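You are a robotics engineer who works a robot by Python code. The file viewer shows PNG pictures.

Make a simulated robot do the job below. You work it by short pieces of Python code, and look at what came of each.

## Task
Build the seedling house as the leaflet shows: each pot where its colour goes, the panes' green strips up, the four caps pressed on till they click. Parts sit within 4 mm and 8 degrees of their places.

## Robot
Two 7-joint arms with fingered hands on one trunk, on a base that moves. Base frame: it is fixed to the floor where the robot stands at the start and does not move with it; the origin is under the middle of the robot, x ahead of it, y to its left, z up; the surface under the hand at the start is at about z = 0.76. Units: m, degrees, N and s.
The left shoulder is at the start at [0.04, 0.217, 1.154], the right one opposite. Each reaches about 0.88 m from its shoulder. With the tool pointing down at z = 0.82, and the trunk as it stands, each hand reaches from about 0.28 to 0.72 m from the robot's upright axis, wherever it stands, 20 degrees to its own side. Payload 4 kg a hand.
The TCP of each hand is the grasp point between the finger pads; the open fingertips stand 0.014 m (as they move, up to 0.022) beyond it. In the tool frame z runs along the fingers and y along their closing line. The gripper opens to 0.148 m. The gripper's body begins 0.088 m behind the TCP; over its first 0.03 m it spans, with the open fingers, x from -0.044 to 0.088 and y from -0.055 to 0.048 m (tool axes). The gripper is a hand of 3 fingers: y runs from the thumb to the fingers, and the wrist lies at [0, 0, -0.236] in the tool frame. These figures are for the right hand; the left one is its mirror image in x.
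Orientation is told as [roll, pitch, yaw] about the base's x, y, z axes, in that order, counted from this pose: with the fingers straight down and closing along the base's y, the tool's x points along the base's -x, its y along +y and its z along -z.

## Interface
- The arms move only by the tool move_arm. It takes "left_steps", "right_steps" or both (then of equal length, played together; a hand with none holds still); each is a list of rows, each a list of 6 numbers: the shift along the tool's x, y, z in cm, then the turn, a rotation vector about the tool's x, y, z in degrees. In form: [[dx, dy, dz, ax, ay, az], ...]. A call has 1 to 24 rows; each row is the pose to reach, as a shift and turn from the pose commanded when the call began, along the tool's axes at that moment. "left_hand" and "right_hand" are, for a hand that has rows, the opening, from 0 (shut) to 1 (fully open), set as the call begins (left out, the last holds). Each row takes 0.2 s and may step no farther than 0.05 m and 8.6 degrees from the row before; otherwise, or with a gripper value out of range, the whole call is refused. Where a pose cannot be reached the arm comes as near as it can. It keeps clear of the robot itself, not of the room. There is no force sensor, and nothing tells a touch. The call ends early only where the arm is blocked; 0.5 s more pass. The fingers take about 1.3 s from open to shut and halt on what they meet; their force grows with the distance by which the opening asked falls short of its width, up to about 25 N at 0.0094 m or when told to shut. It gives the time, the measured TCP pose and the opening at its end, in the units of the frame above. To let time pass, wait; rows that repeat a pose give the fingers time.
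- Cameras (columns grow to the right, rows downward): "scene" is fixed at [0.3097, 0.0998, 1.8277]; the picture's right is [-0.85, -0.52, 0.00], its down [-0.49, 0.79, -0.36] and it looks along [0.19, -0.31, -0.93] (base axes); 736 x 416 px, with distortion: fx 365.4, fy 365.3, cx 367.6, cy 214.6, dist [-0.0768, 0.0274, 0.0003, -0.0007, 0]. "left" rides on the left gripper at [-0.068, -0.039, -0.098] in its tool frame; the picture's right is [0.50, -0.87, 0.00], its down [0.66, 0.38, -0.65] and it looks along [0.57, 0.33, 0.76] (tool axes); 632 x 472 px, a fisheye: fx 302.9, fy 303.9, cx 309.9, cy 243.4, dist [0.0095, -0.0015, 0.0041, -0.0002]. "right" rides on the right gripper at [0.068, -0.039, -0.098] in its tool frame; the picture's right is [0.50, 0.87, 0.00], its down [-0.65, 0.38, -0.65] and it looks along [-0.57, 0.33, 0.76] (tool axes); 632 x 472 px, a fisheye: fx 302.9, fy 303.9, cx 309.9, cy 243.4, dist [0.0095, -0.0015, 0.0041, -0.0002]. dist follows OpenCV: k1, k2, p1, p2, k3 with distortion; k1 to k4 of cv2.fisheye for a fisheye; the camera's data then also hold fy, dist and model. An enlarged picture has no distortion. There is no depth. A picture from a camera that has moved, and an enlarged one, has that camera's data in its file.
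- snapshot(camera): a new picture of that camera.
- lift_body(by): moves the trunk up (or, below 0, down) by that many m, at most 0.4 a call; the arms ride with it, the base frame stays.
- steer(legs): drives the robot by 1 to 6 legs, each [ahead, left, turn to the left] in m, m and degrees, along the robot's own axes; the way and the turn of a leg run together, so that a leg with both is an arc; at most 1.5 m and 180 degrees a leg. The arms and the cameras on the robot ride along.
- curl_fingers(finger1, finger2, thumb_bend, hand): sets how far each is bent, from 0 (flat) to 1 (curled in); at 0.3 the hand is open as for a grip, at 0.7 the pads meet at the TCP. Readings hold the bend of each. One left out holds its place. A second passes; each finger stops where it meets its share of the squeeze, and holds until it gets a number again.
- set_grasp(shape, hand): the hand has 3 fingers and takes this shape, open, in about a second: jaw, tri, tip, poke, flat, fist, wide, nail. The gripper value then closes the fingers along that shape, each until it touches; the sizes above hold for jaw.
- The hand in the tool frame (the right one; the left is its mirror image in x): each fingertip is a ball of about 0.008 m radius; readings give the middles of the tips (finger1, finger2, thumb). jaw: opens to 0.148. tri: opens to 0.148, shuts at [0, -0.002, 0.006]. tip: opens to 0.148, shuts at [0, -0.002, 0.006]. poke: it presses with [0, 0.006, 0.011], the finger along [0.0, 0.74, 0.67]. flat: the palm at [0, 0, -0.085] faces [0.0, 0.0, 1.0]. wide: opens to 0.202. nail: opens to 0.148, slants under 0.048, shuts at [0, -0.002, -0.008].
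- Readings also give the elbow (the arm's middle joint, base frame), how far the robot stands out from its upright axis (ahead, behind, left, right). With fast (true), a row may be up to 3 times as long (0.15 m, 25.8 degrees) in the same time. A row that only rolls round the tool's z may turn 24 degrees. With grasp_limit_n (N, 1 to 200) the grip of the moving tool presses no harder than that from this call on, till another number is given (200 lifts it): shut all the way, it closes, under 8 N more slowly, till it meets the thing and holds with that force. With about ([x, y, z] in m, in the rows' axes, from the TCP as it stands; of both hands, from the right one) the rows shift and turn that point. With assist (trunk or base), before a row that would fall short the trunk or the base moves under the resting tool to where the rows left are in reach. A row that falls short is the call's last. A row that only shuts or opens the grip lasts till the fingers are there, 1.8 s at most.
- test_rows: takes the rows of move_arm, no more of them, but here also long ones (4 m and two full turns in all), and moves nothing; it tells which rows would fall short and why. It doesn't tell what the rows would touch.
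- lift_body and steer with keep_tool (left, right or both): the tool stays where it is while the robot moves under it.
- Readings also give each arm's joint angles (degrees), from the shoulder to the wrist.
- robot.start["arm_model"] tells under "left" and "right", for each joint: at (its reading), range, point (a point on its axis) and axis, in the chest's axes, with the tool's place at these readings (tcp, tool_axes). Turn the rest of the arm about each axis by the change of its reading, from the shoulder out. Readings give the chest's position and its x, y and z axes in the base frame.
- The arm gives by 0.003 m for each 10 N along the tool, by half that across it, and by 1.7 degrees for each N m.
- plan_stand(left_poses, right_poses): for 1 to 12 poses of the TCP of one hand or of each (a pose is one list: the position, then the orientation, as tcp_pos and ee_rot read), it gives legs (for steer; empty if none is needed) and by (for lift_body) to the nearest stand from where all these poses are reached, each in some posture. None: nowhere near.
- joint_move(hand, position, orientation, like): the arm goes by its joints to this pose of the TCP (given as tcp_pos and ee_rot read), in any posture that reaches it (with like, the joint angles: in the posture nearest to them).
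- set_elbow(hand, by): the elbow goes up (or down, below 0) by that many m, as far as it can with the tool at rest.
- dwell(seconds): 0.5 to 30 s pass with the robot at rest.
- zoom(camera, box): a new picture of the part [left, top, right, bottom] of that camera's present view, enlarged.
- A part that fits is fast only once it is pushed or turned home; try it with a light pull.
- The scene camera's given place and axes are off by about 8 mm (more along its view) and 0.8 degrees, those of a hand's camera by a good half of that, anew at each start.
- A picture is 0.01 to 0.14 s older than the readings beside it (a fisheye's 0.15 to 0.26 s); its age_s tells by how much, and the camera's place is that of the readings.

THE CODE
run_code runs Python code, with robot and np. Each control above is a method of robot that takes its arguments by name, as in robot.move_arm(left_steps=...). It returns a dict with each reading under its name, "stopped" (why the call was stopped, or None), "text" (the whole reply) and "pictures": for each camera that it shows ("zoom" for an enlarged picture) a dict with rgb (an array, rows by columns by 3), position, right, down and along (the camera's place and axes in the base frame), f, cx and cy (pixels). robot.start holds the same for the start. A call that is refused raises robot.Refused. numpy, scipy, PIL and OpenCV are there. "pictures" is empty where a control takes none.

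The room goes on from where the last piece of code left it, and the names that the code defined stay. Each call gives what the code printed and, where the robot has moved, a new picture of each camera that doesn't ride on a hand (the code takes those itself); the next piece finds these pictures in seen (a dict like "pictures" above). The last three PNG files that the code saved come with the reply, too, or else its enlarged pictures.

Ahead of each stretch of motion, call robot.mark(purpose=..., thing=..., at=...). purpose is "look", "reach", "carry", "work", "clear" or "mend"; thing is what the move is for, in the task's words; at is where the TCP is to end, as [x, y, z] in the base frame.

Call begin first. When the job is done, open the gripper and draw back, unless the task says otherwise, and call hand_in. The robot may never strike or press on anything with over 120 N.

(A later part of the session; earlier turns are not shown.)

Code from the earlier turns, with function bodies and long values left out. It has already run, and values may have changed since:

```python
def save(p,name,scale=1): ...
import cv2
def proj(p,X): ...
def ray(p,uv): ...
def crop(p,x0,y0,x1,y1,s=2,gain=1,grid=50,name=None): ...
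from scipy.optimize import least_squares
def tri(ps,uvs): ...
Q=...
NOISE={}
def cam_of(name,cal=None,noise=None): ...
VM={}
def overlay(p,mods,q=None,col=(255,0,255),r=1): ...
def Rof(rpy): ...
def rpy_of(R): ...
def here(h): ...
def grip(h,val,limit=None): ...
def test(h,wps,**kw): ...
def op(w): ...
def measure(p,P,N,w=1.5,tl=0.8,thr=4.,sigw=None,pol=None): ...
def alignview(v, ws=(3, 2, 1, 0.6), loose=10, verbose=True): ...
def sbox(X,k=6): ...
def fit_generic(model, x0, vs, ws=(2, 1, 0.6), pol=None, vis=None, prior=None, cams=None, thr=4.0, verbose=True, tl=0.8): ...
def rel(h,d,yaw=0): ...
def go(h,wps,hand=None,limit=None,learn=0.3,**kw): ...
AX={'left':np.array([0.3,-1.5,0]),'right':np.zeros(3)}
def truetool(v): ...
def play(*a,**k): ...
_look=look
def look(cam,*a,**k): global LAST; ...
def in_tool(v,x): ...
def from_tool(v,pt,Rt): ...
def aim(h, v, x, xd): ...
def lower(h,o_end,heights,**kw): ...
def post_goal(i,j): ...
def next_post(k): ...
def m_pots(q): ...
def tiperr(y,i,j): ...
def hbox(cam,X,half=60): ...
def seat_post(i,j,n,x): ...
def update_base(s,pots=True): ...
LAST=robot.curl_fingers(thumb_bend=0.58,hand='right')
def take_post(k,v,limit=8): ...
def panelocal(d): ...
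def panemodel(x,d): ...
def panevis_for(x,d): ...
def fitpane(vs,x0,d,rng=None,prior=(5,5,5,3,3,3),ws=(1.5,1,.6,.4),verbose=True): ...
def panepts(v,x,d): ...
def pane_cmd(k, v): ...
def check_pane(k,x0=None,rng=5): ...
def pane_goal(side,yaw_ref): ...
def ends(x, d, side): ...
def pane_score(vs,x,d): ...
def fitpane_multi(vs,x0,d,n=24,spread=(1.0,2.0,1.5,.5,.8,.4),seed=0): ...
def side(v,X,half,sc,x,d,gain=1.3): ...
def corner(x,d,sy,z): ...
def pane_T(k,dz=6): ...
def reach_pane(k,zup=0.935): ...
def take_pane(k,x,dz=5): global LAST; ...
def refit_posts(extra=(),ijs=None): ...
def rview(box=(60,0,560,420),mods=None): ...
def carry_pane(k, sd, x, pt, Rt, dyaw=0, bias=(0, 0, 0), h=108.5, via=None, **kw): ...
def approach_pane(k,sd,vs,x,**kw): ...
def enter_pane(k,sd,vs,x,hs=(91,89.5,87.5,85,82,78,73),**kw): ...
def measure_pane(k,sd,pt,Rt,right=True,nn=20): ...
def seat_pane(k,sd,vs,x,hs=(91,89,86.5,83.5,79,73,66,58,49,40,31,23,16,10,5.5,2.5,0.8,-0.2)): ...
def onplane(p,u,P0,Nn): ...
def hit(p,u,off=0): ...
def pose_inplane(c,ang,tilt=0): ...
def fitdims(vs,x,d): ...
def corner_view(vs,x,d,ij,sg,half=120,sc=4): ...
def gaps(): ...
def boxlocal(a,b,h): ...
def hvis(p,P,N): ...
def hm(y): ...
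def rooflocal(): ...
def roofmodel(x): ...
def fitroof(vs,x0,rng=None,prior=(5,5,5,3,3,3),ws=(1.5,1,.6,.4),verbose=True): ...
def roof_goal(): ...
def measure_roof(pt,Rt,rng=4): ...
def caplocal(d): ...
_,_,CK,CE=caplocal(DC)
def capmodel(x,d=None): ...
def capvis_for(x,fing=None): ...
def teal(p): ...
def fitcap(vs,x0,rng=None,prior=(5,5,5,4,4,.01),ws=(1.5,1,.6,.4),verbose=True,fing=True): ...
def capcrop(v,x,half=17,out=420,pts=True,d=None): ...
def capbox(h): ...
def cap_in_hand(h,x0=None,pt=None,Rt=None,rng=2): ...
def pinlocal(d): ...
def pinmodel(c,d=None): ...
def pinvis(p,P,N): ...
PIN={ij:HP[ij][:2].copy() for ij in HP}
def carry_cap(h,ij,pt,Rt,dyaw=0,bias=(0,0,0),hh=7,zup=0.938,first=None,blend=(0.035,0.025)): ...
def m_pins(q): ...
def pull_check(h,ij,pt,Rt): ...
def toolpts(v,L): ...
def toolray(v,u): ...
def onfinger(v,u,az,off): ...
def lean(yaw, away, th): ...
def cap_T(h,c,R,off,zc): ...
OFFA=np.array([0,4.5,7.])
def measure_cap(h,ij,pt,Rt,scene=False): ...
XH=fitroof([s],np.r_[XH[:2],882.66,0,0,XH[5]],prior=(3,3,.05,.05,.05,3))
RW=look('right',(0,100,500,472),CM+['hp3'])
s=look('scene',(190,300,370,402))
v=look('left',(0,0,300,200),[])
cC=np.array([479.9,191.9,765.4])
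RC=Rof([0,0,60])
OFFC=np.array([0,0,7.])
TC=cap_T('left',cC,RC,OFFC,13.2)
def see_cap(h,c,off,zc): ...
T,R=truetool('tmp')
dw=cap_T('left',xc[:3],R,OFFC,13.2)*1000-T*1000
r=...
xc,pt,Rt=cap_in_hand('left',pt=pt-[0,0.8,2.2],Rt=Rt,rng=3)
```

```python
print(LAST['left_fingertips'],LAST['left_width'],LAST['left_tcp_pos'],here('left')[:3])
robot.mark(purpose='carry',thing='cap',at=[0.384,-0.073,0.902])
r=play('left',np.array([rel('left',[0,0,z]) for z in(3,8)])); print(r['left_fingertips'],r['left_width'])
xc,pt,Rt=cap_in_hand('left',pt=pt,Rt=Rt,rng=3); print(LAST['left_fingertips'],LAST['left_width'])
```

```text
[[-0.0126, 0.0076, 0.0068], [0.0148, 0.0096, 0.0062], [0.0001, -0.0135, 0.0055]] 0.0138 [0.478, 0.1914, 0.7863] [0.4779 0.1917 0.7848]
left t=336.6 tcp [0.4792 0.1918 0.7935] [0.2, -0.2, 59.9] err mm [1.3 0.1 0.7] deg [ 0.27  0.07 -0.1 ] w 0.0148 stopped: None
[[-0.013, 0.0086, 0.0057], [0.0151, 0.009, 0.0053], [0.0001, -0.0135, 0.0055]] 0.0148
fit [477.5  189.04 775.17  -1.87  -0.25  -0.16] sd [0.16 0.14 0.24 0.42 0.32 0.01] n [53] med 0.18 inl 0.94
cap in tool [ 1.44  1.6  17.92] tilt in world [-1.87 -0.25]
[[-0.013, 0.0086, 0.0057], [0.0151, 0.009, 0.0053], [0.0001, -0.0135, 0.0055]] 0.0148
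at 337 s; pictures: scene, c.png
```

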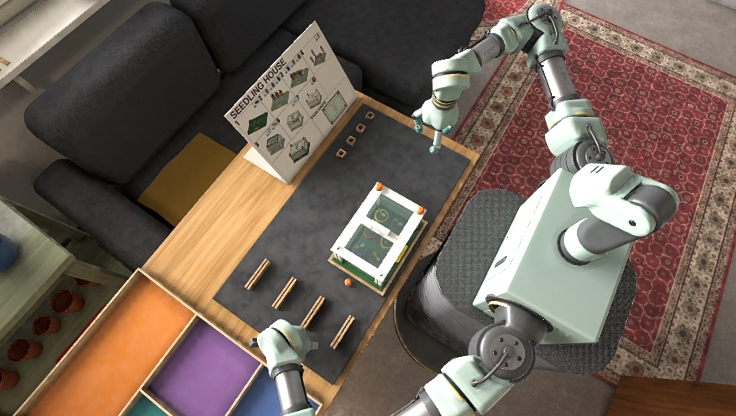

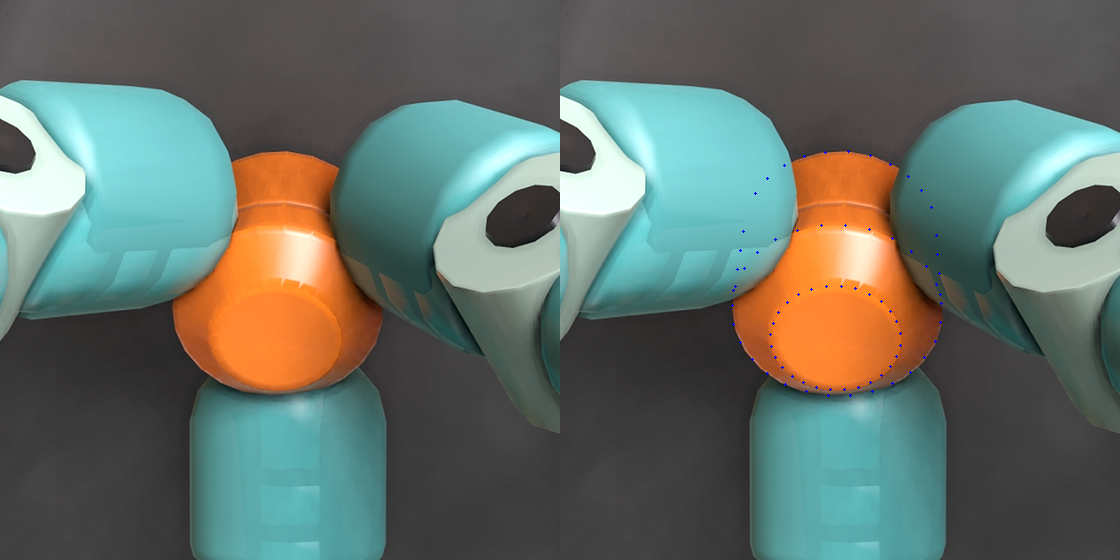

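```python
ij=(-1,1); CM=['roof','frame','capB','hp0','hp1']
carry_cap('left',ij,pt,Rt,bias=np.array([0,-1.5,0.8]),zup=0.94,first=[([0.478,0.17,0.94],here('left')[3:])],blend=(0.07,0.025))
n,xc=measure_cap('left',ij,pt,Rt,scene=True); save(overlay(cam_of(n),['roof'],r=2),'a.png',0.35)
```

```text
[ 0.3846 -0.0734  0.9188] [ 1.27 -1.58 59.99]
left t=340.2 tcp [ 0.3842 -0.0735  0.9189] [1.1, -1.5, 59.7] err mm [-0.4 -0.1  0.1] deg [-0.16 -0.11 -0.29] w 0.0153 stopped: None
L255 offset [-1.35 -0.18  0.65  0.12 -0.13 -0.1 ] n 138 med 1.00 inl 0.60
  true - read (world mm) [-0.92  1.04 -0.57]
cap - pin [-0.57 -0.5 ] rim over roof 16.55 tilt [ 1.17 -2.11] in tool [ 1.71  1.26 18.01]
cap - pin [-0.49 -0.33] rim over roof 16.90 tilt [ 1.3  -1.34] in tool [ 1.51  1.28 17.67]
true - commanded [-0.77  1.41 -1.48] [[-0.013, 0.0075, 0.0048], [0.0143, 0.0074, 0.0048], [-0.0004, -0.013, 0.0053]]
at 341 s; pictures: scene, b.png, a.png
```

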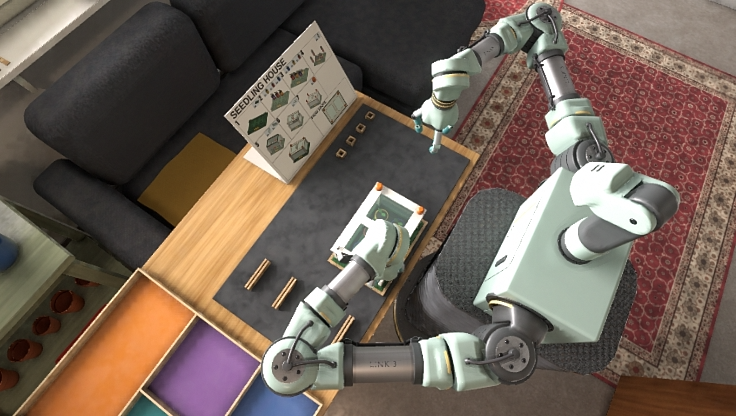

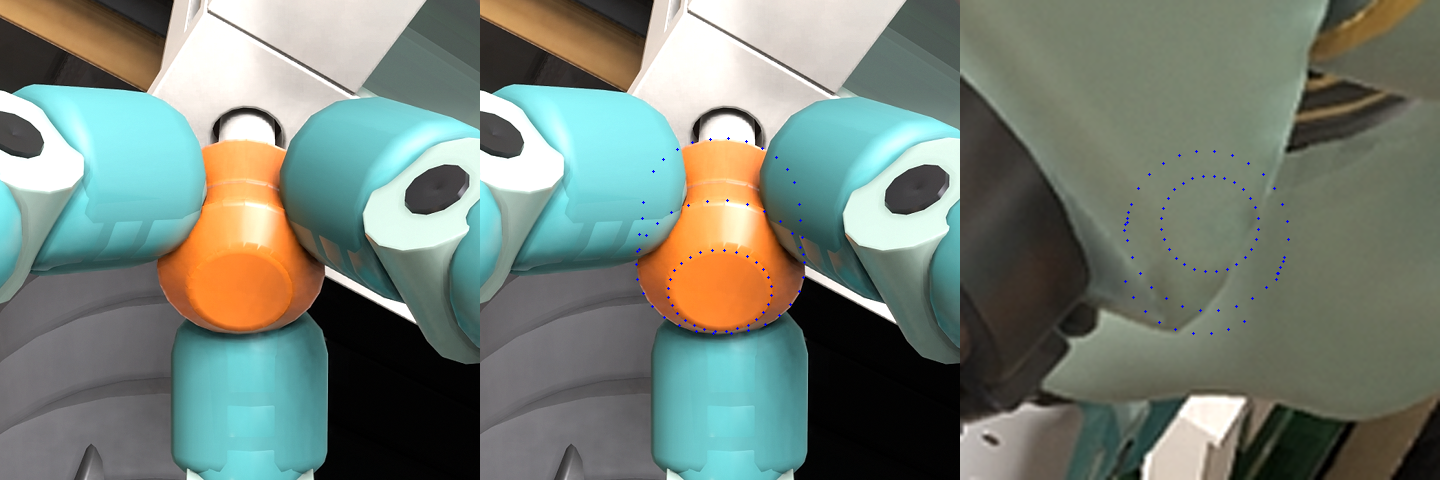

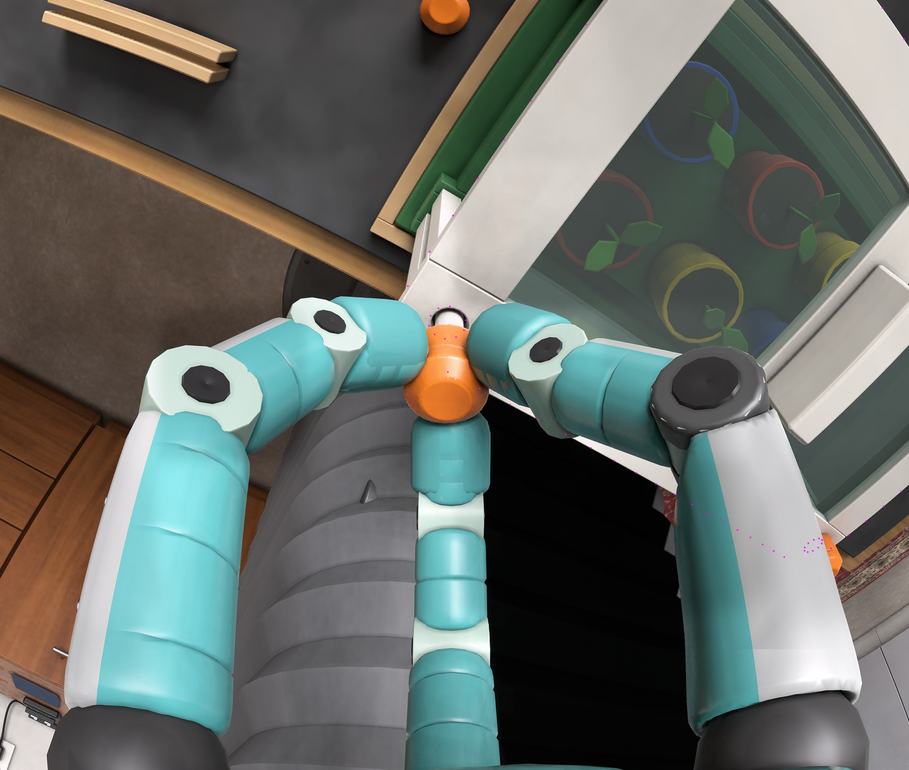

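```python
ims=[]
for mods in(['roof'],['roof','capB'],['roof','frame','capB']):
    VM[n]=mods; NOISE[n]=np.array([-1.35,-0.18,0.65,0,0,0]); alignview(n,ws=(2,1.2,.8,.5)); x1=fitcap([n],from_tool(n,pt,Rt),rng=1.5,prior=(2,2,2,4,4,.01),verbose=False); print(mods,(x1-np.r_[PIN[ij],882.66,0,0,0]).round(2))
p=cam_of(n);u=proj(p,np.r_[PIN[ij],884]/1000)[0].astype(int);P,N=pinmodel(PIN[ij])
im=overlay(p,[P[pinvis(p,P,N)],'roof'],r=1); a=cv2.resize(im[u[1]-180:u[1]+60,u[0]-140:u[0]+100],None,fx=2.5,fy=2.5,interpolation=cv2.INTER_CUBIC)
rv=_look('right',(0,100,500,472),['roof','frame','hp2','hp3','hp1']); NOISE[rv]=NOISE[RW].copy(); alignview(rv,ws=(1,.6,.4))
pr=cam_of(rv);u=proj(pr,np.r_[PIN[ij],895]/1000)[0].astype(int)
im=overlay(pr,[P[pinvis(pr,P,N)][::2],capmodel(x1)[0][CK==0]],r=0); b=cv2.resize(im[u[1]-60:u[1]+60,u[0]-60:u[0]+60],None,fx=5,fy=5,interpolation=cv2.INTER_CUBIC)
save(np.hstack([a,b]),'a.png')
```

```text
L255 offset [-2.05 -0.43  0.88  0.28 -0.09  0.25] n 29 med 0.70 inl 0.72
['roof'] [-0.52  0.12 16.05  0.98 -2.36 -0.41]
L255 offset [-2.2  -1.19  0.82 -0.03 -0.03  0.05] n 36 med 0.21 inl 0.89
['roof', 'capB'] [-0.55  0.17 16.    0.91 -2.06 -0.2 ]
L255 offset [-1.14 -0.15  0.54  0.09 -0.14 -0.18] n 60 med 0.31 inl 0.83
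['roof', 'frame', 'capB'] [-0.51 -0.65 16.69  1.18 -2.05 -0.11]
R257 offset [-2.04  1.82 -1.39  0.01  0.21  0.1 ] n 328 med 0.51 inl 0.74
at 341 s; pictures: a.png
```

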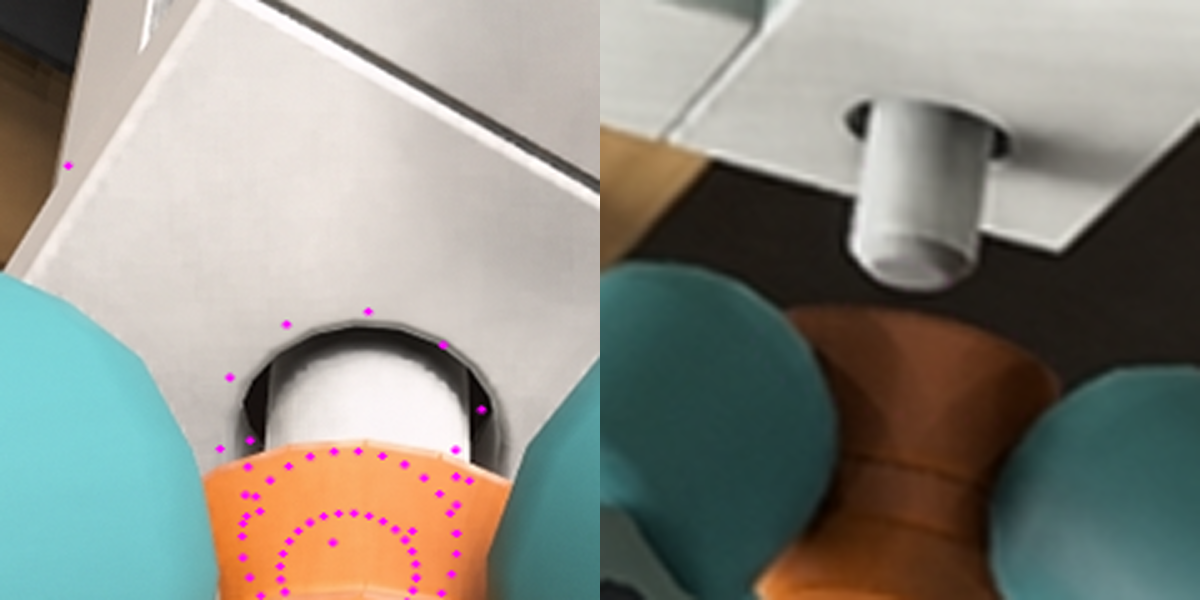

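```python
CM=['roof','capB']; VM[n]=CM; NOISE[n]=np.array([-2.2,-1.19,0.82,-0.03,-0.03,0.05]); xc=fitcap([n],from_tool(n,pt,Rt),rng=1.5,prior=(2,2,2,4,4,.01)); pt,Rt=in_tool(n,xc)
oe=aim('left',n,xc,np.r_[PIN[ij],882.66,0,0,xc[5]]); print(oe.round(4))
robot.mark(purpose='work',thing='cap',at=[float(a) for a in oe[:3]])
lower('left',oe,[14.5,12,10,8,5.5])
n,xc=measure_cap('left',ij,pt,Rt); pt,Rt=in_tool(n,xc)
assert xc[2]-882.66<7.5 and np.linalg.norm(xc[:2]-PIN[ij])<1.3
oe=here('left'); oe[:3]+=np.r_[-(xc[:2]-PIN[ij])*0.6,-(xc[2]-882.66)]/1000
lower('left',oe,[2.5,0.5,-1.5,-3.5,-5])
n,xc=measure_cap('left',ij,pt,Rt)
def rcrop(ij,z=890,h=70,sc=4):
    rv=_look('right',(200,340,300,440)); NOISE[rv]=NOISE[RW].copy(); pr=cam_of(rv);u=proj(pr,np.r_[PIN[ij],z]/1000)[0].astype(int)
    return cv2.resize(np.pad(pr['rgb'],((h,h),(h,h),(0,0)))[u[1]:u[1]+2*h,u[0]:u[0]+2*h],None,fx=sc,fy=sc,interpolation=cv2.INTER_CUBIC)
i0=rcrop(ij); save(i0,'a.png')
```

```text
fit [383.15 -72.56 898.65   0.92  -2.06  -0.2 ] sd [0.18 0.16 0.28 0.62 0.46 0.01] n [52] med 0.50 inl 0.85
[ 0.3858 -0.0733  0.9027  2.6047  0.2401 59.9558]
left t=342.2 tcp [ 0.3872 -0.0736  0.9088] [2.5, 0.2, 59.7] err mm [ 1.4 -0.3  0.6] deg [-0.02 -0.11 -0.26] w 0.015 stopped: None
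L258 offset [-2.94  1.61  1.17  0.46  0.27 -0.32] n 28 med 0.45 inl 0.82
  true - read (world mm) [-3.17  1.56  0.32]
cap - pin [ 0.02 -0.77] rim over roof 6.78 tilt [-1.39  1.38] in tool [ 1.64  1.33 17.77]
true - commanded [-0.88  1.15 -0.98] [[-0.0123, 0.0082, 0.0055], [0.0152, 0.0092, 0.0053], [-0.0004, -0.013, 0.0053]]
left t=344.0 tcp [ 0.3856 -0.0729  0.9008] [2.4, 0.3, 59.7] err mm [-0.2 -0.1  4.4] deg [-0.15 -0.15 -0.25] w 0.0158 stopped: None
L260 offset [-1.63  0.39  0.17  0.31 -0.14 -0.15] n 22 med 0.22 inl 0.95
  true - read (world mm) [-1.16  1.2   0.19]
cap - pin [ 0.3  -0.59] rim over roof 1.34 tilt [-0.03  0.13] in tool [ 2.39  1.81 15.93]
true - commanded [0.22 1.31 3.51] [[-0.0118, 0.0059, 0.0042], [0.0146, 0.009, 0.0049], [-0.0005, -0.0119, 0.0051]]
at 345 s; pictures: scene, b.png, a.png
```

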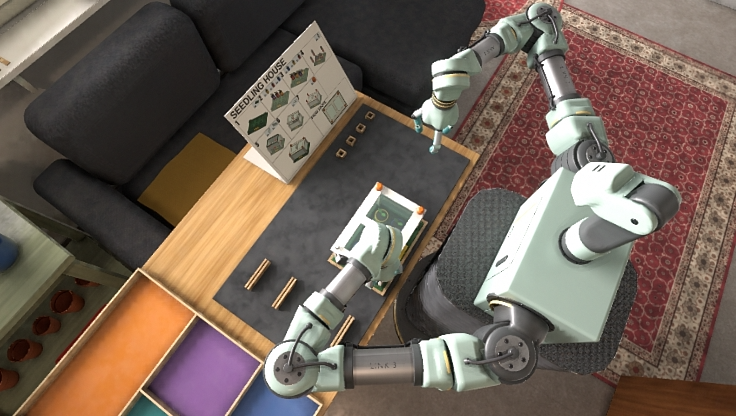

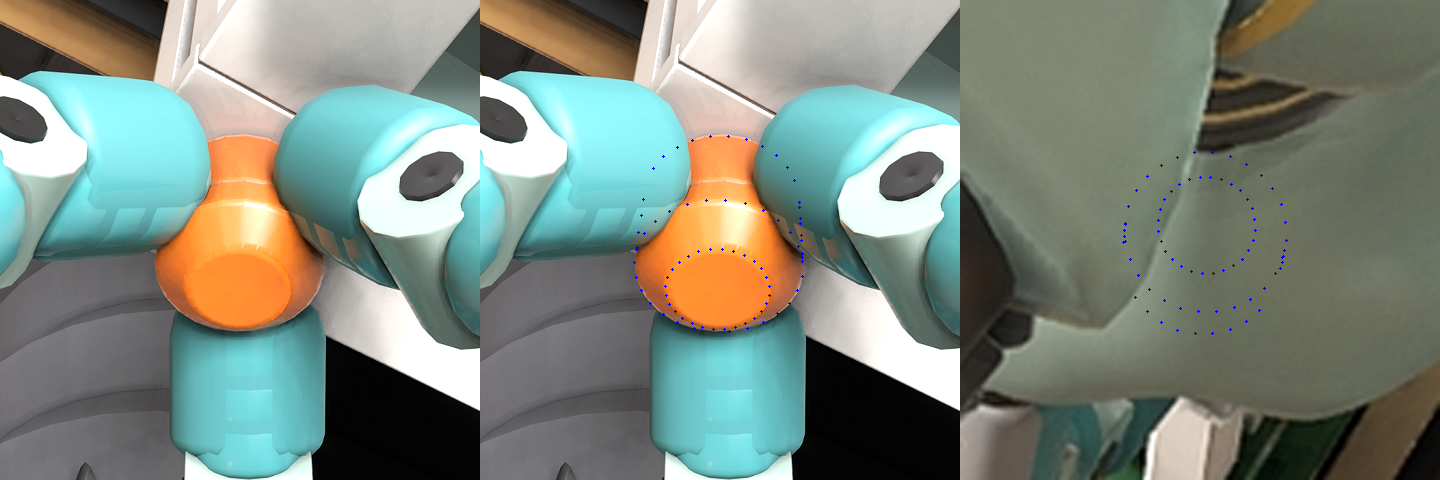

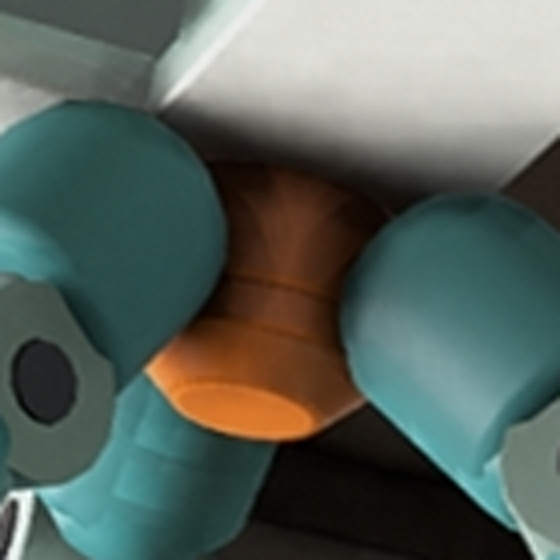

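```python
def rfit(ij):
    rv=_look('right',(0,100,500,472),['roof','frame','hp2','hp3']); NOISE[rv]=NOISE[RW].copy(); alignview(rv,ws=(1,.6,.4),verbose=False)
    best=fitcap([rv],np.r_[PIN[ij],883.5,0,0,0],prior=(.5,.15,3,.5,.5,.01),ws=(2,1.2,.8,.5)); print('rim over roof (right camera) %.2f'%(best[2]-882.66)); return rv,best
rv0,y0=rfit(ij); n0=n; pt,Rt=in_tool(n,xc)
lower('left',oe,[-2,0.5,2.3,3.3])
n,xc=measure_cap('left',ij,pt,Rt); rv1,y1=rfit(ij); i1=rcrop(ij)
ims=[]
for v in(n0,n):
    p=cam_of(v);u=proj(p,np.r_[PIN[ij],883]/1000)[0].astype(int); ims.append(p['rgb'][u[1]-480:u[1]+80,u[0]-250:u[0]+250])
save(np.hstack(ims),'a.png'); save(np.hstack([i0,i1]),'b.png')
```

```text
fit [385.3  -72.74 885.08   0.01   0.35  -0.  ] sd [0.3  0.15 0.1  0.41 0.7  0.01] n [33] med 0.45 inl 0.88
rim over roof (right camera) 2.42
left t=345.9 tcp [ 0.3847 -0.0726  0.9053] [2.3, 0.2, 59.9] err mm [-1.1  0.2  0.6] deg [-0.12 -0.28 -0.05] w 0.0156 stopped: None
L264 offset [-2.49 -3.3  -0.32 -0.36 -0.13 -0.01] n 25 med 0.24 inl 0.88
  true - read (world mm) [ 1.03  3.55 -1.89]
cap - pin [1.14 1.68] rim over roof 2.73 tilt [-1.19  0.78] in tool [ 2.    1.5  17.15]
true - commanded [ 0.81  3.48 -2.2 ] [[-0.0118, 0.0059, 0.0042], [0.0146, 0.009, 0.0049], [0.0004, -0.0134, 0.0051]]
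fit [384.51 -72.74 882.49  -2.91   0.16   0.  ] sd [0.22 0.15 0.17 0.92 0.52 0.01] n [39] med 1.37 inl 0.56
rim over roof (right camera) -0.17
at 346 s; pictures: scene, a.png, b.png
```

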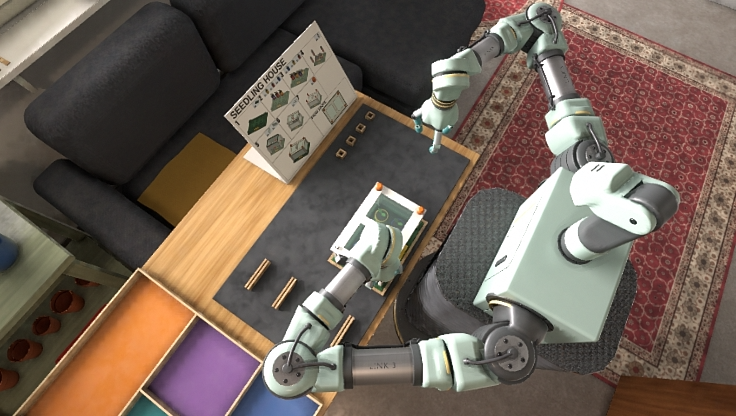

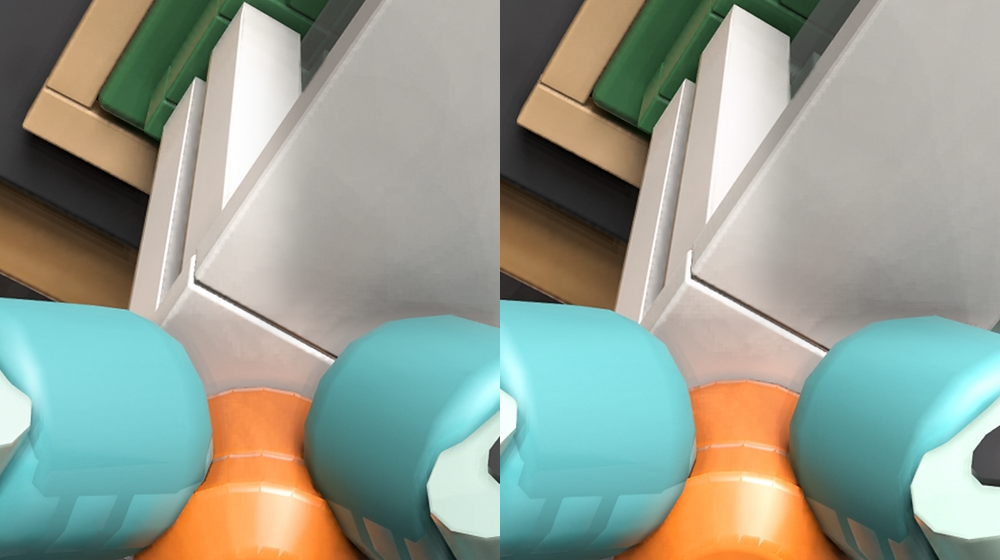

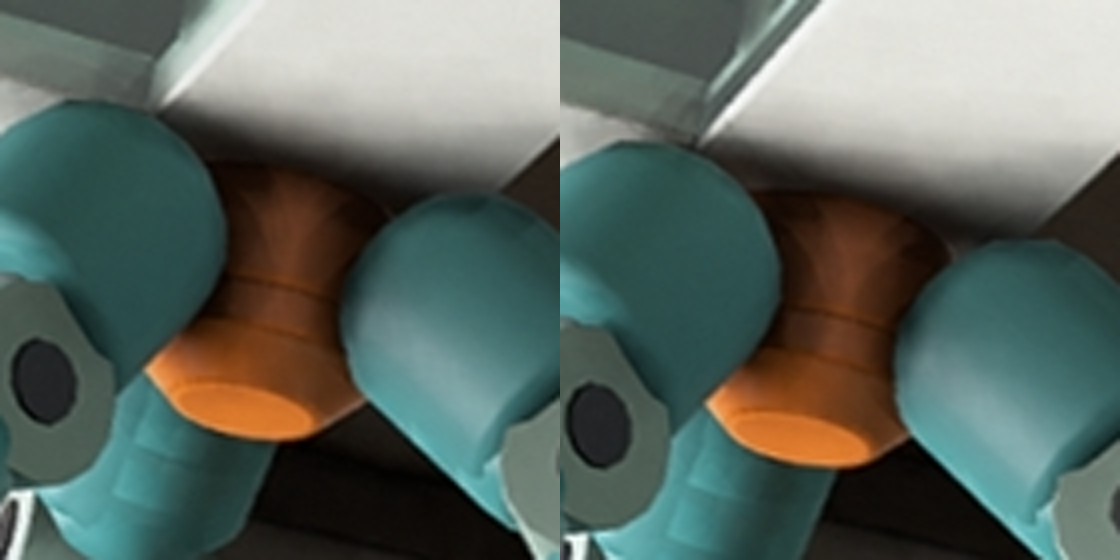

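```python
p=cam_of(rv0); T,R=truetool(n0); u=proj(p,np.r_[PIN[ij],890]/1000)[0].astype(int); h=70
def sil(pts):
    return ray(p,np.array(pts)/4.+(u-h))
c=np.array(p['position'])
for nm,az,pts in(('thumb',-90,[(20,125),(60,101),(100,100),(150,115),(190,145),(215,185),(226,240),(218,285)]),('finger',30,[(343,330),(345,290),(365,245),(410,210),(460,193),(500,195),(540,215)])):
    D=sil(pts); e=np.array([np.cos(np.radians(az)),np.sin(np.radians(az)),0])
    def f(y):
        C_=T+R@(AX['left']+e*y[0]+[0,0,y[1]])/1000; return np.linalg.norm(np.cross(C_-c,D),axis=1)*1000-y[2]
    s_=least_squares(f,[18,6,10]); print(nm,s_.x.round(2),'lowest %.2f'%(s_.x[1]+s_.x[2]),s_.fun.round(2))
print((T*1000).round(2))
RB=lean(179,89,7.0); oriB=rpy_of(RB); oriB[2]%=360; cB=np.array([460.8,-24.55,765.4]); TB=cap_T('left',cB,RB,OFFA,14.6); print(TB,oriB)
p0=here('left')[:3]
test('left',[([p0[0],p0[1],0.94],here('left')[3:]),([0.458,0.02,0.94],oriB),(TB+[0,0.012,0.036],oriB),(TB,oriB),([0.458,0.015,0.945],oriB),([0.52,-0.07,0.945],oriB),([0.52,-0.07,0.9],oriB)])
```

```text
thumb [16.03  6.42 10.32] lowest 16.75 [-0.24  0.25  0.09 -0.02 -0.04 -0.11 -0.05  0.12]
finger [19.63  7.44 10.41] lowest 17.85 [-0.    0.03  0.05 -0.18  0.06  0.16 -0.11]
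[386.06 -71.53 899.92]
[ 0.4606 -0.0208  0.7866] [  7.   0. 179.]
24 every row is in reach
left fingertips at the last pose, as now bent (base frame): [[0.508, -0.077, 0.896], [0.535, -0.08, 0.896], [0.521, -0.058, 0.894]]
at 346 s; pictures: scene
```

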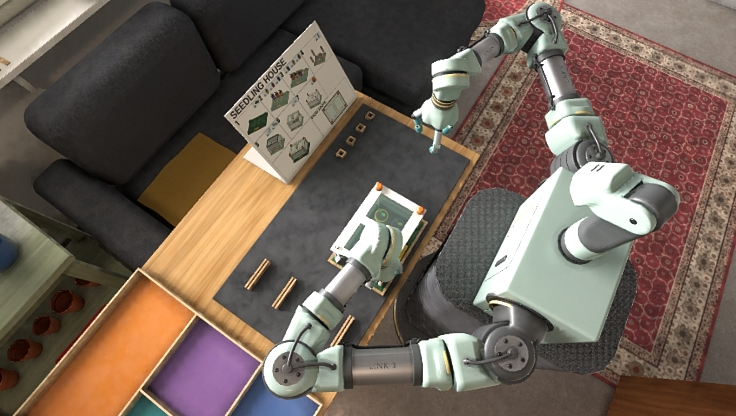

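```python
TB=cap_T('left',cB,RB,OFFA,15.6); hov=TB+[0,0.0105,0.037]
r=lower('left',oe,[1.8,0.6])
p0=here('left')[:3]
robot.mark(purpose='clear',thing='cap',at=[float(p0[0]),float(p0[1]),0.94])
r=grip('left',op(0.04)); print(r['left_bend'],r['left_width']); assert max(r['left_bend'])<0.615
robot.mark(purpose='reach',thing='cap',at=[float(a) for a in TB])
go('left',[([p0[0],p0[1],0.945],here('left')[3:]),([0.458,0.025,0.945],oriB),(hov,oriB)],hand=op(0.032),blend=[0.018,0.03],learn=0,vstart=0.008,vend=0.007)
dw=see_cap('left',cB,OFFA,15.6)
rv,y=rfit((-1,1)); s=look('scene',sbox(np.r_[PIN[(-1,1)],888]/1000)); y=fitcap([rv,s],y,prior=(2,2,2,2,2,.01)); save(np.hstack([capcrop(rv,y,25,400),capcrop(s,y,25,400)]),'b.png')
```

```text
left t=347.4 tcp [ 0.3859 -0.0722  0.9029] [2.3, 0.2, 59.9] err mm [0.1 0.6 0.9] deg [-0.12 -0.28 -0.05] w 0.0154 stopped: None
left t=348.7 tcp [ 0.3859 -0.0721  0.9027] [2.3, 0.2, 59.9] err mm [0.1 0.7 0.7] deg [-0.12 -0.28 -0.05] w 0.0406 stopped: None
[0.59, 0.59, 0.59] 0.0406
left t=353.6 tcp [ 0.4623 -0.0114  0.8244] [6.9, 0.1, 178.9] err mm [ 1.7 -1.1 -0.2] deg [ 0.1 -0.1 -0.1] w 0.0309 stopped: None
fit [460.51 -23.52 765.54  -0.01   0.08  -0.  ] sd [0.13 0.13 0.29 0.16 0.18 0.01] n [68] med 0.23 inl 0.94
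to go [ -2.64  -9.46 -35.56] [  7.     0.15 178.8 ]
fit [384.77 -72.76 885.     0.3    0.05  -0.  ] sd [0.11 0.15 0.09 0.55 0.42 0.01] n [66] med 1.07 inl 0.77
rim over roof (right camera) 2.34
fit [384.08 -71.86 884.61  -0.65  -0.22  -0.  ] sd [0.13 0.12 0.07 0.45 0.49 0.01] n [66, 73] med 0.88 inl 0.76
at 354 s; pictures: scene, a.png, b.png
```

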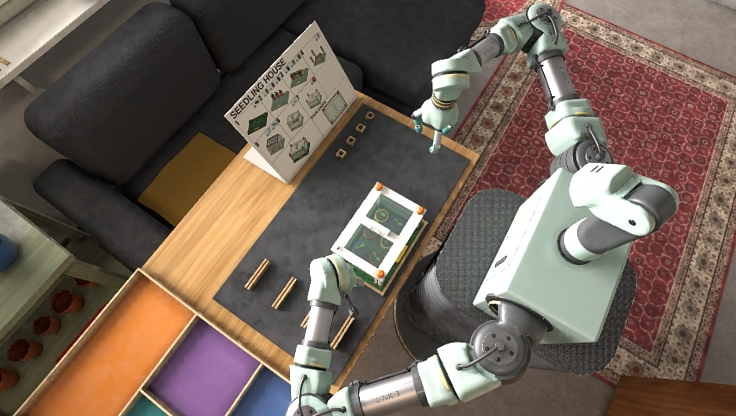

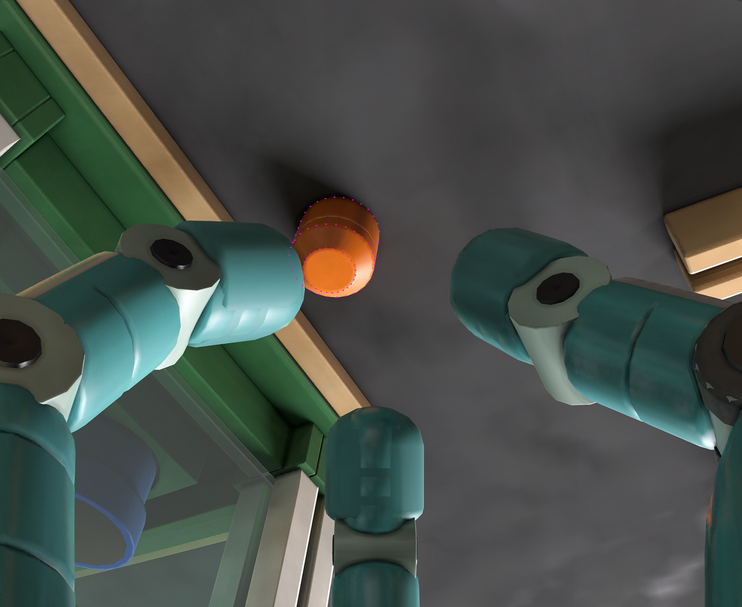

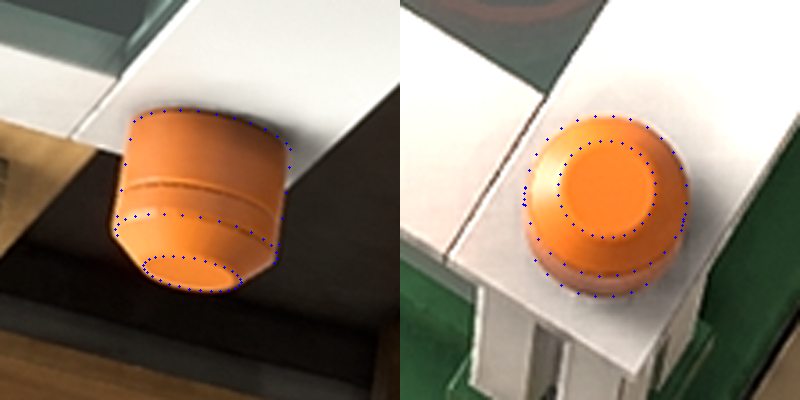

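```python
a,b=cam_of('R257'),cam_of(rv); u=proj(a,np.r_[PIN[(-1,1)],890]/1000)[0].astype(int); print(a['cx'],b['cx'],a['cy'],b['cy'])
ims=[]
for p in(a,b):
    im=crop(p,u[0]-70,u[1]-70,u[0]+70,u[1]+60,5,1.0,grid=20)
    for X,col in((np.vstack([roofmodel(np.r_[XH[:2],882.66,0,0,XH[5]])[0]]),(255,0,255)),(pinmodel(PIN[(-1,1)])[0][:56],(0,0,255))):
        for q in proj(p,X):
            c=((q-[u[0]-70,u[1]-70])+.5)*5-.5; cv2.circle(im,(int(c[0]),int(c[1])),2,col,-1)
    ims.append(im)
save(np.hstack(ims),'a.png')
```

```text
1551.5 1551.5 719.0 719.0
at 354 s; pictures: a.png
```

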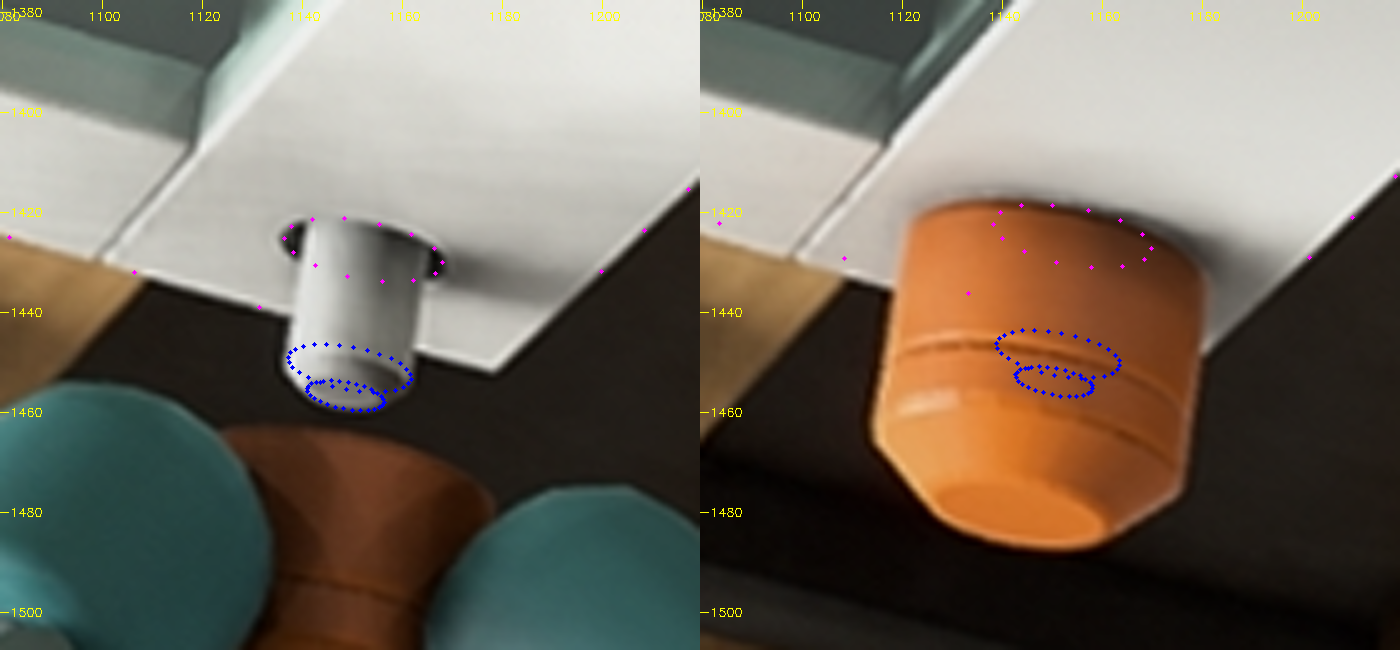

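```python
pp=dict(cam_of('R257')); pp['rgb']=cam_of(rv)['rgb']
y=fit_generic(capmodel,np.r_[PIN[(-1,1)],883.6,0,0,0],[pp,cam_of(s)],ws=(1.2,.8,.5),vis=capvis_for(np.r_[PIN[(-1,1)],883.6,0,0,0]),thr=2,prior=(2,2,2,1,1,.01))
play('left',np.array([rel('left',dw*[min(1,f*1.4),f,f]) for f in(0.15,0.38,0.6,0.78,0.92,1.0)]))
Rt=RB.T; pt=RB.T@(cB-TB*1000); print('planned',(pt-AX['left']).round(2))
xc,pt,Rt=cap_in_hand('left',pt=pt,Rt=Rt,rng=3); T,R=truetool('tmp')
dw=cap_T('left',xc[:3],R,OFFA,15.6)*1000-T*1000; print('to go',dw.round(2),LAST['left_fingertips'])
s=look('scene',sbox(np.array([0.46,-0.05,0.87]),7)); save(cam_of(s)['rgb'],'b.png',1.0)
```

```text
fit [384.07 -72.05 883.63  -0.56  -0.32  -0.  ] sd [0.09 0.1  0.06 0.42 0.41 0.01] n [66, 73] med 0.55 inl 0.83
left t=355.8 tcp [ 0.4594 -0.0204  0.789 ] [7.0, 0.2, 178.9] err mm [ 1.4 -0.6 -0. ] deg [-0.  -0.2 -0.1] w 0.0309 stopped: None
planned [-0.    2.6  22.48]
fit [459.93 -23.7  766.36   0.1    0.35  -0.19] sd [0.13 0.12 0.21 0.25 0.24 0.01] n [72] med 0.21 inl 0.94
cap in tool [ 0.18  3.32 23.  ] tilt in world [0.1  0.35]
to go [ 0.17 -0.77 -0.43] [[-0.0211, 0.0121, 0.0054], [0.021, 0.0116, 0.0059], [0.0003, -0.0242, 0.0061]]
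at 356 s; pictures: scene, c.png, b.png
```

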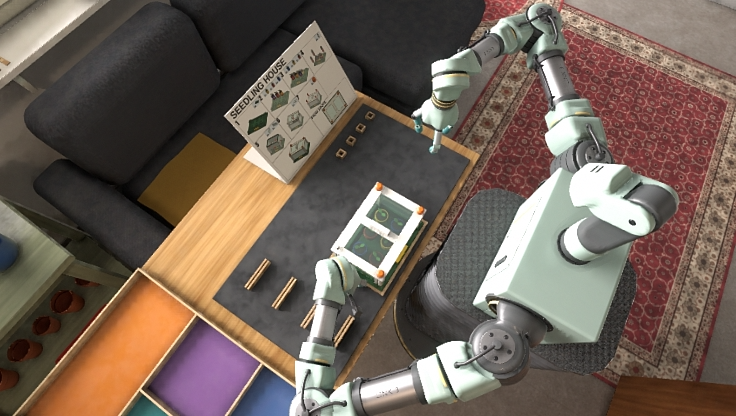

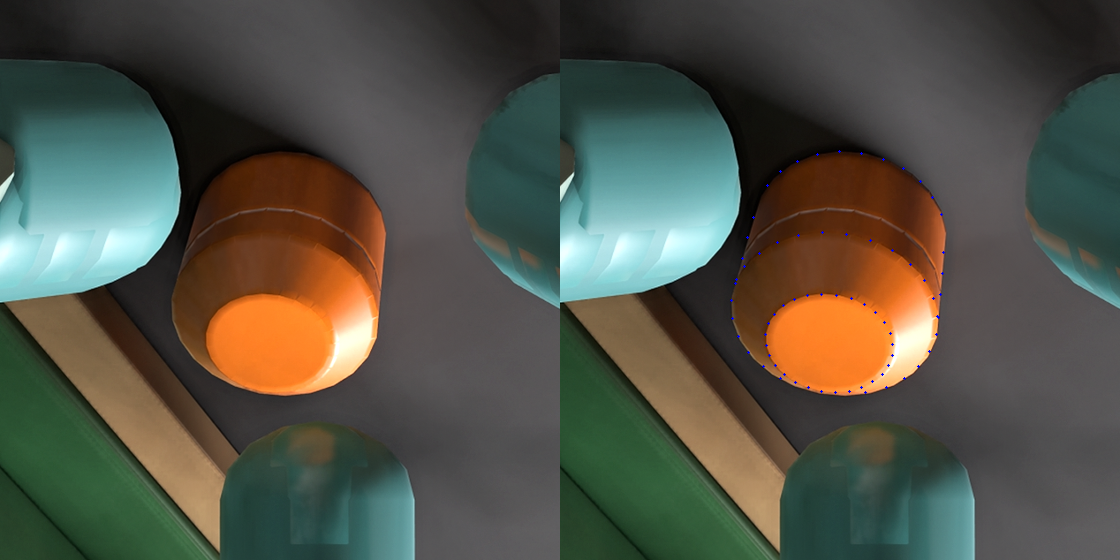

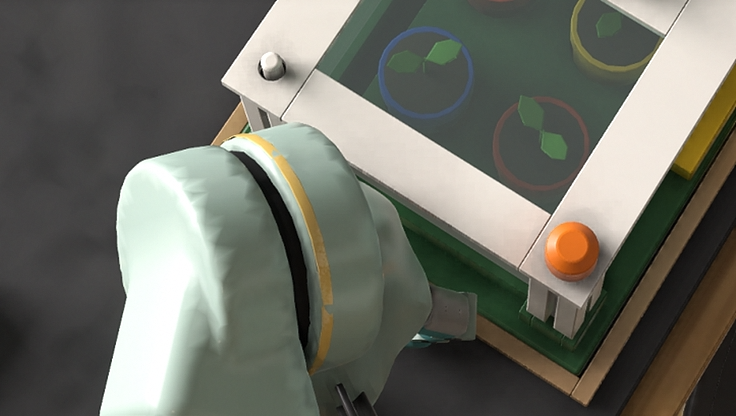

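```python
r=play('left',np.array([rel('left',[0.1,-0.6,-0.7]),rel('left',[0.2,-1.0,-1.6])]),hand=0,limit=15); print(r['left_width'])
r=grip('left',0,15)
print(r['left_fingertips'],r['left_bend'],r['left_width'])
xc,pt,Rt=cap_in_hand('left',pt=pt-[0,0.8,1.2],Rt=Rt,rng=3)
s=look('scene',sbox(np.r_[PIN[(1,1)],888]/1000)); y=fit_generic(pinmodel,PIN[(1,1)],[cam_of(s)],ws=(1.5,1,.6,.4),vis=pinvis,thr=1.5,prior=(2,2)); print((y-PIN[(1,1)]).round(2)); PIN[(1,1)]=y
s=look('scene',sbox(np.array([0.45,-0.178,0.88]),3.8)); XH=fitroof([s],np.r_[XH[:2],882.66,0,0,XH[5]],prior=(3,3,.05,.05,.05,3)); Q['rx'],Q['ry'],Q['ryaw']=XH[0],XH[1],XH[5]
```

```text
left t=358.3 tcp [ 0.4584 -0.0199  0.7899] [7.0, 0.2, 178.9] err mm [0.2 0.9 2.5] deg [-0.  -0.2 -0.1] w 0.0132 stopped: None
0.0132
left t=358.6 tcp [ 0.4584 -0.0199  0.7901] [7.0, 0.2, 178.9] err mm [0.2 0.9 2.7] deg [-0.  -0.2 -0.1] w 0.0137 stopped: None
[[-0.0139, 0.0072, 0.0054], [0.0139, 0.0085, 0.005], [0.0003, -0.0094, 0.005]] [0.66, 0.66, 0.68] 0.0137
fit [459.4  -24.04 766.71   3.8    1.22  -0.15] sd [0.2  0.18 0.27 0.46 0.46 0.01] n [44] med 0.25 inl 0.84
cap in tool [ 0.39  2.54 22.07] tilt in world [3.8  1.22]
fit [519.33 -75.16] sd [0.09 0.09] n [64] med 1.24 inl 0.56
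[0.05 0.06]
fit [ 450.16 -178.41  882.66    0.     -0.     89.01] sd [0.06 0.08 0.05 0.05 0.05 0.05] n [120] med 0.29 inl 0.86
at 359 s; pictures: scene, c.png
```

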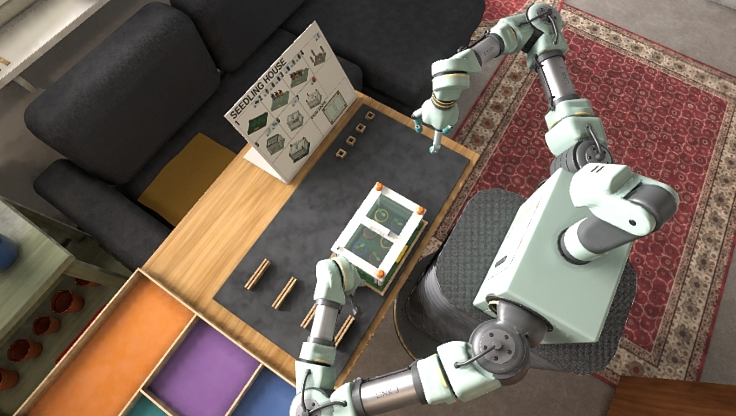

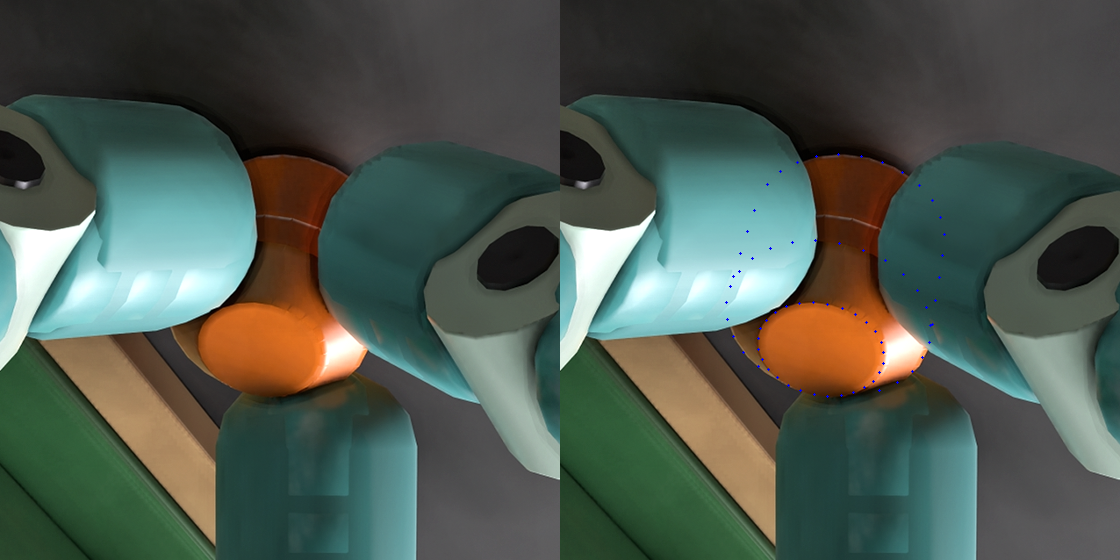

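```python
robot.mark(purpose='carry',thing='cap',at=[0.519,-0.07,0.905])
r=play('left',np.array([rel('left',d_) for d_ in([0,0.5,2],[0,2,5],[0,4,8])])); print(r['left_fingertips'],r['left_width'])
xc,pt,Rt=cap_in_hand('left',pt=pt,Rt=Rt,rng=3)
```

```text
left t=360.3 tcp [ 0.4571 -0.0168  0.7973] [7.0, 0.2, 178.9] err mm [-1.1 -0.   1.9] deg [-0.  -0.2 -0.1] w 0.0129 stopped: None
[[-0.0122, 0.0067, 0.0047], [0.0126, 0.0077, 0.0051], [0.0003, -0.0094, 0.005]] 0.0129
fit [457.55 -21.35 773.89  -5.49   0.2   -0.21] sd [0.34 0.4  0.49 1.   1.02 0.01] n [27] med 0.68 inl 0.78
cap in tool [-1.78  3.66 22.39] tilt in world [-5.49  0.2 ]
at 361 s; pictures: scene, c.png
```

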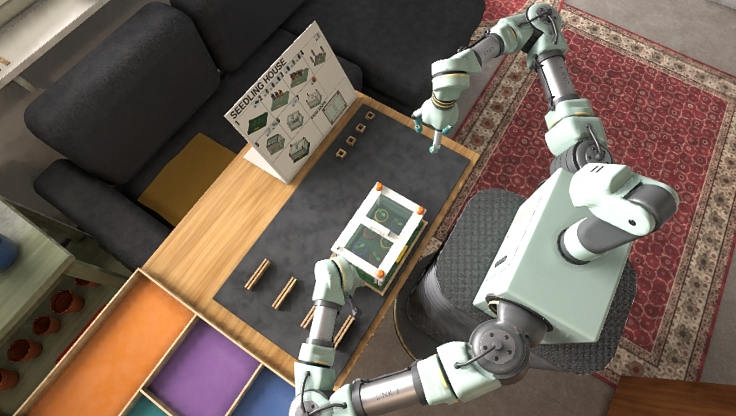

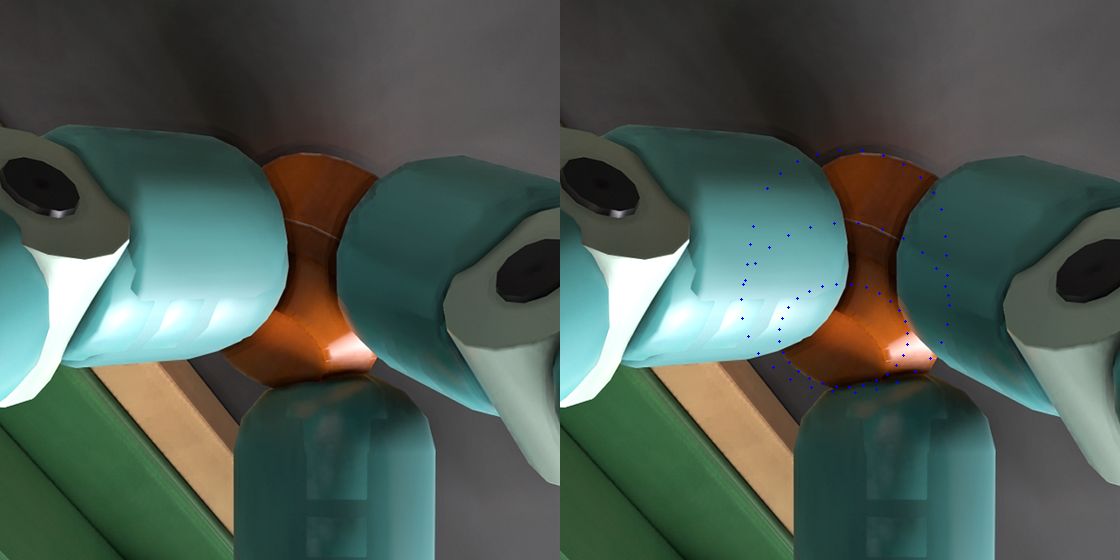

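```python
n=_look('left',capbox('left'),[],name='tmp'); NOISE.pop('tmp',None); p=cam_of('tmp'); T,R=truetool('tmp'); print(T*1000)
def capscore(v,x):
    p=cam_of(v);P,N=capmodel(x);ii=np.where(capvis_for(x,True)(p,P,N))[0];o=measure(p,P[ii],N[ii],0.3,thr=1.5)
    if o is None: return 0
    r=((proj(p,P[ii][o[:,0].astype(int)])-o[:,1:3])*o[:,3:5]).sum(1)/np.hypot(0.5,0.12*o[:,5]); return np.exp(-0.5*(r/1.2)**2).sum()
def fitcap_multi(v,x0,n=40,sp=(1,1,1.2,4,4,0)):
    rg=np.random.default_rng(1);res=[]
    for i in range(n):
        try: y=fitcap([v],x0+rg.normal(size=6)*sp,ws=(1.2,.7,.4),verbose=False,prior=(3,3,3,8,8,.01)); res.append((capscore(v,y),y))
        except Exception: pass
    res.sort(key=lambda a:-a[0])
    for sc,y in res[:4]: print('%.1f'%sc,y.round(2))
    return res[0][1]
xc=fitcap_multi('tmp',np.r_[T[:2]*1000+[-0.5,-5.0],T[2]*1000-24.5,11,3,0])
pt,Rt=in_tool('tmp',xc); print((pt-AX['left']).round(2))
save(np.hstack([capcrop('tmp',xc,24,600,False),capcrop('tmp',xc,24,600)]),'c.png')
```

```text
[459.1487 -16.6025 795.8539]
26.6 [460.28 -18.16 771.19  18.27   0.21  -0.  ]
26.5 [460.29 -18.21 771.12  18.21   0.34  -0.  ]
26.4 [460.32 -18.23 771.05  18.27   0.46  -0.  ]
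26.2 [460.27 -18.07 771.32  18.4   -0.12  -0.  ]
[ 0.88  0.1  24.67]
at 361 s; pictures: c.png
```

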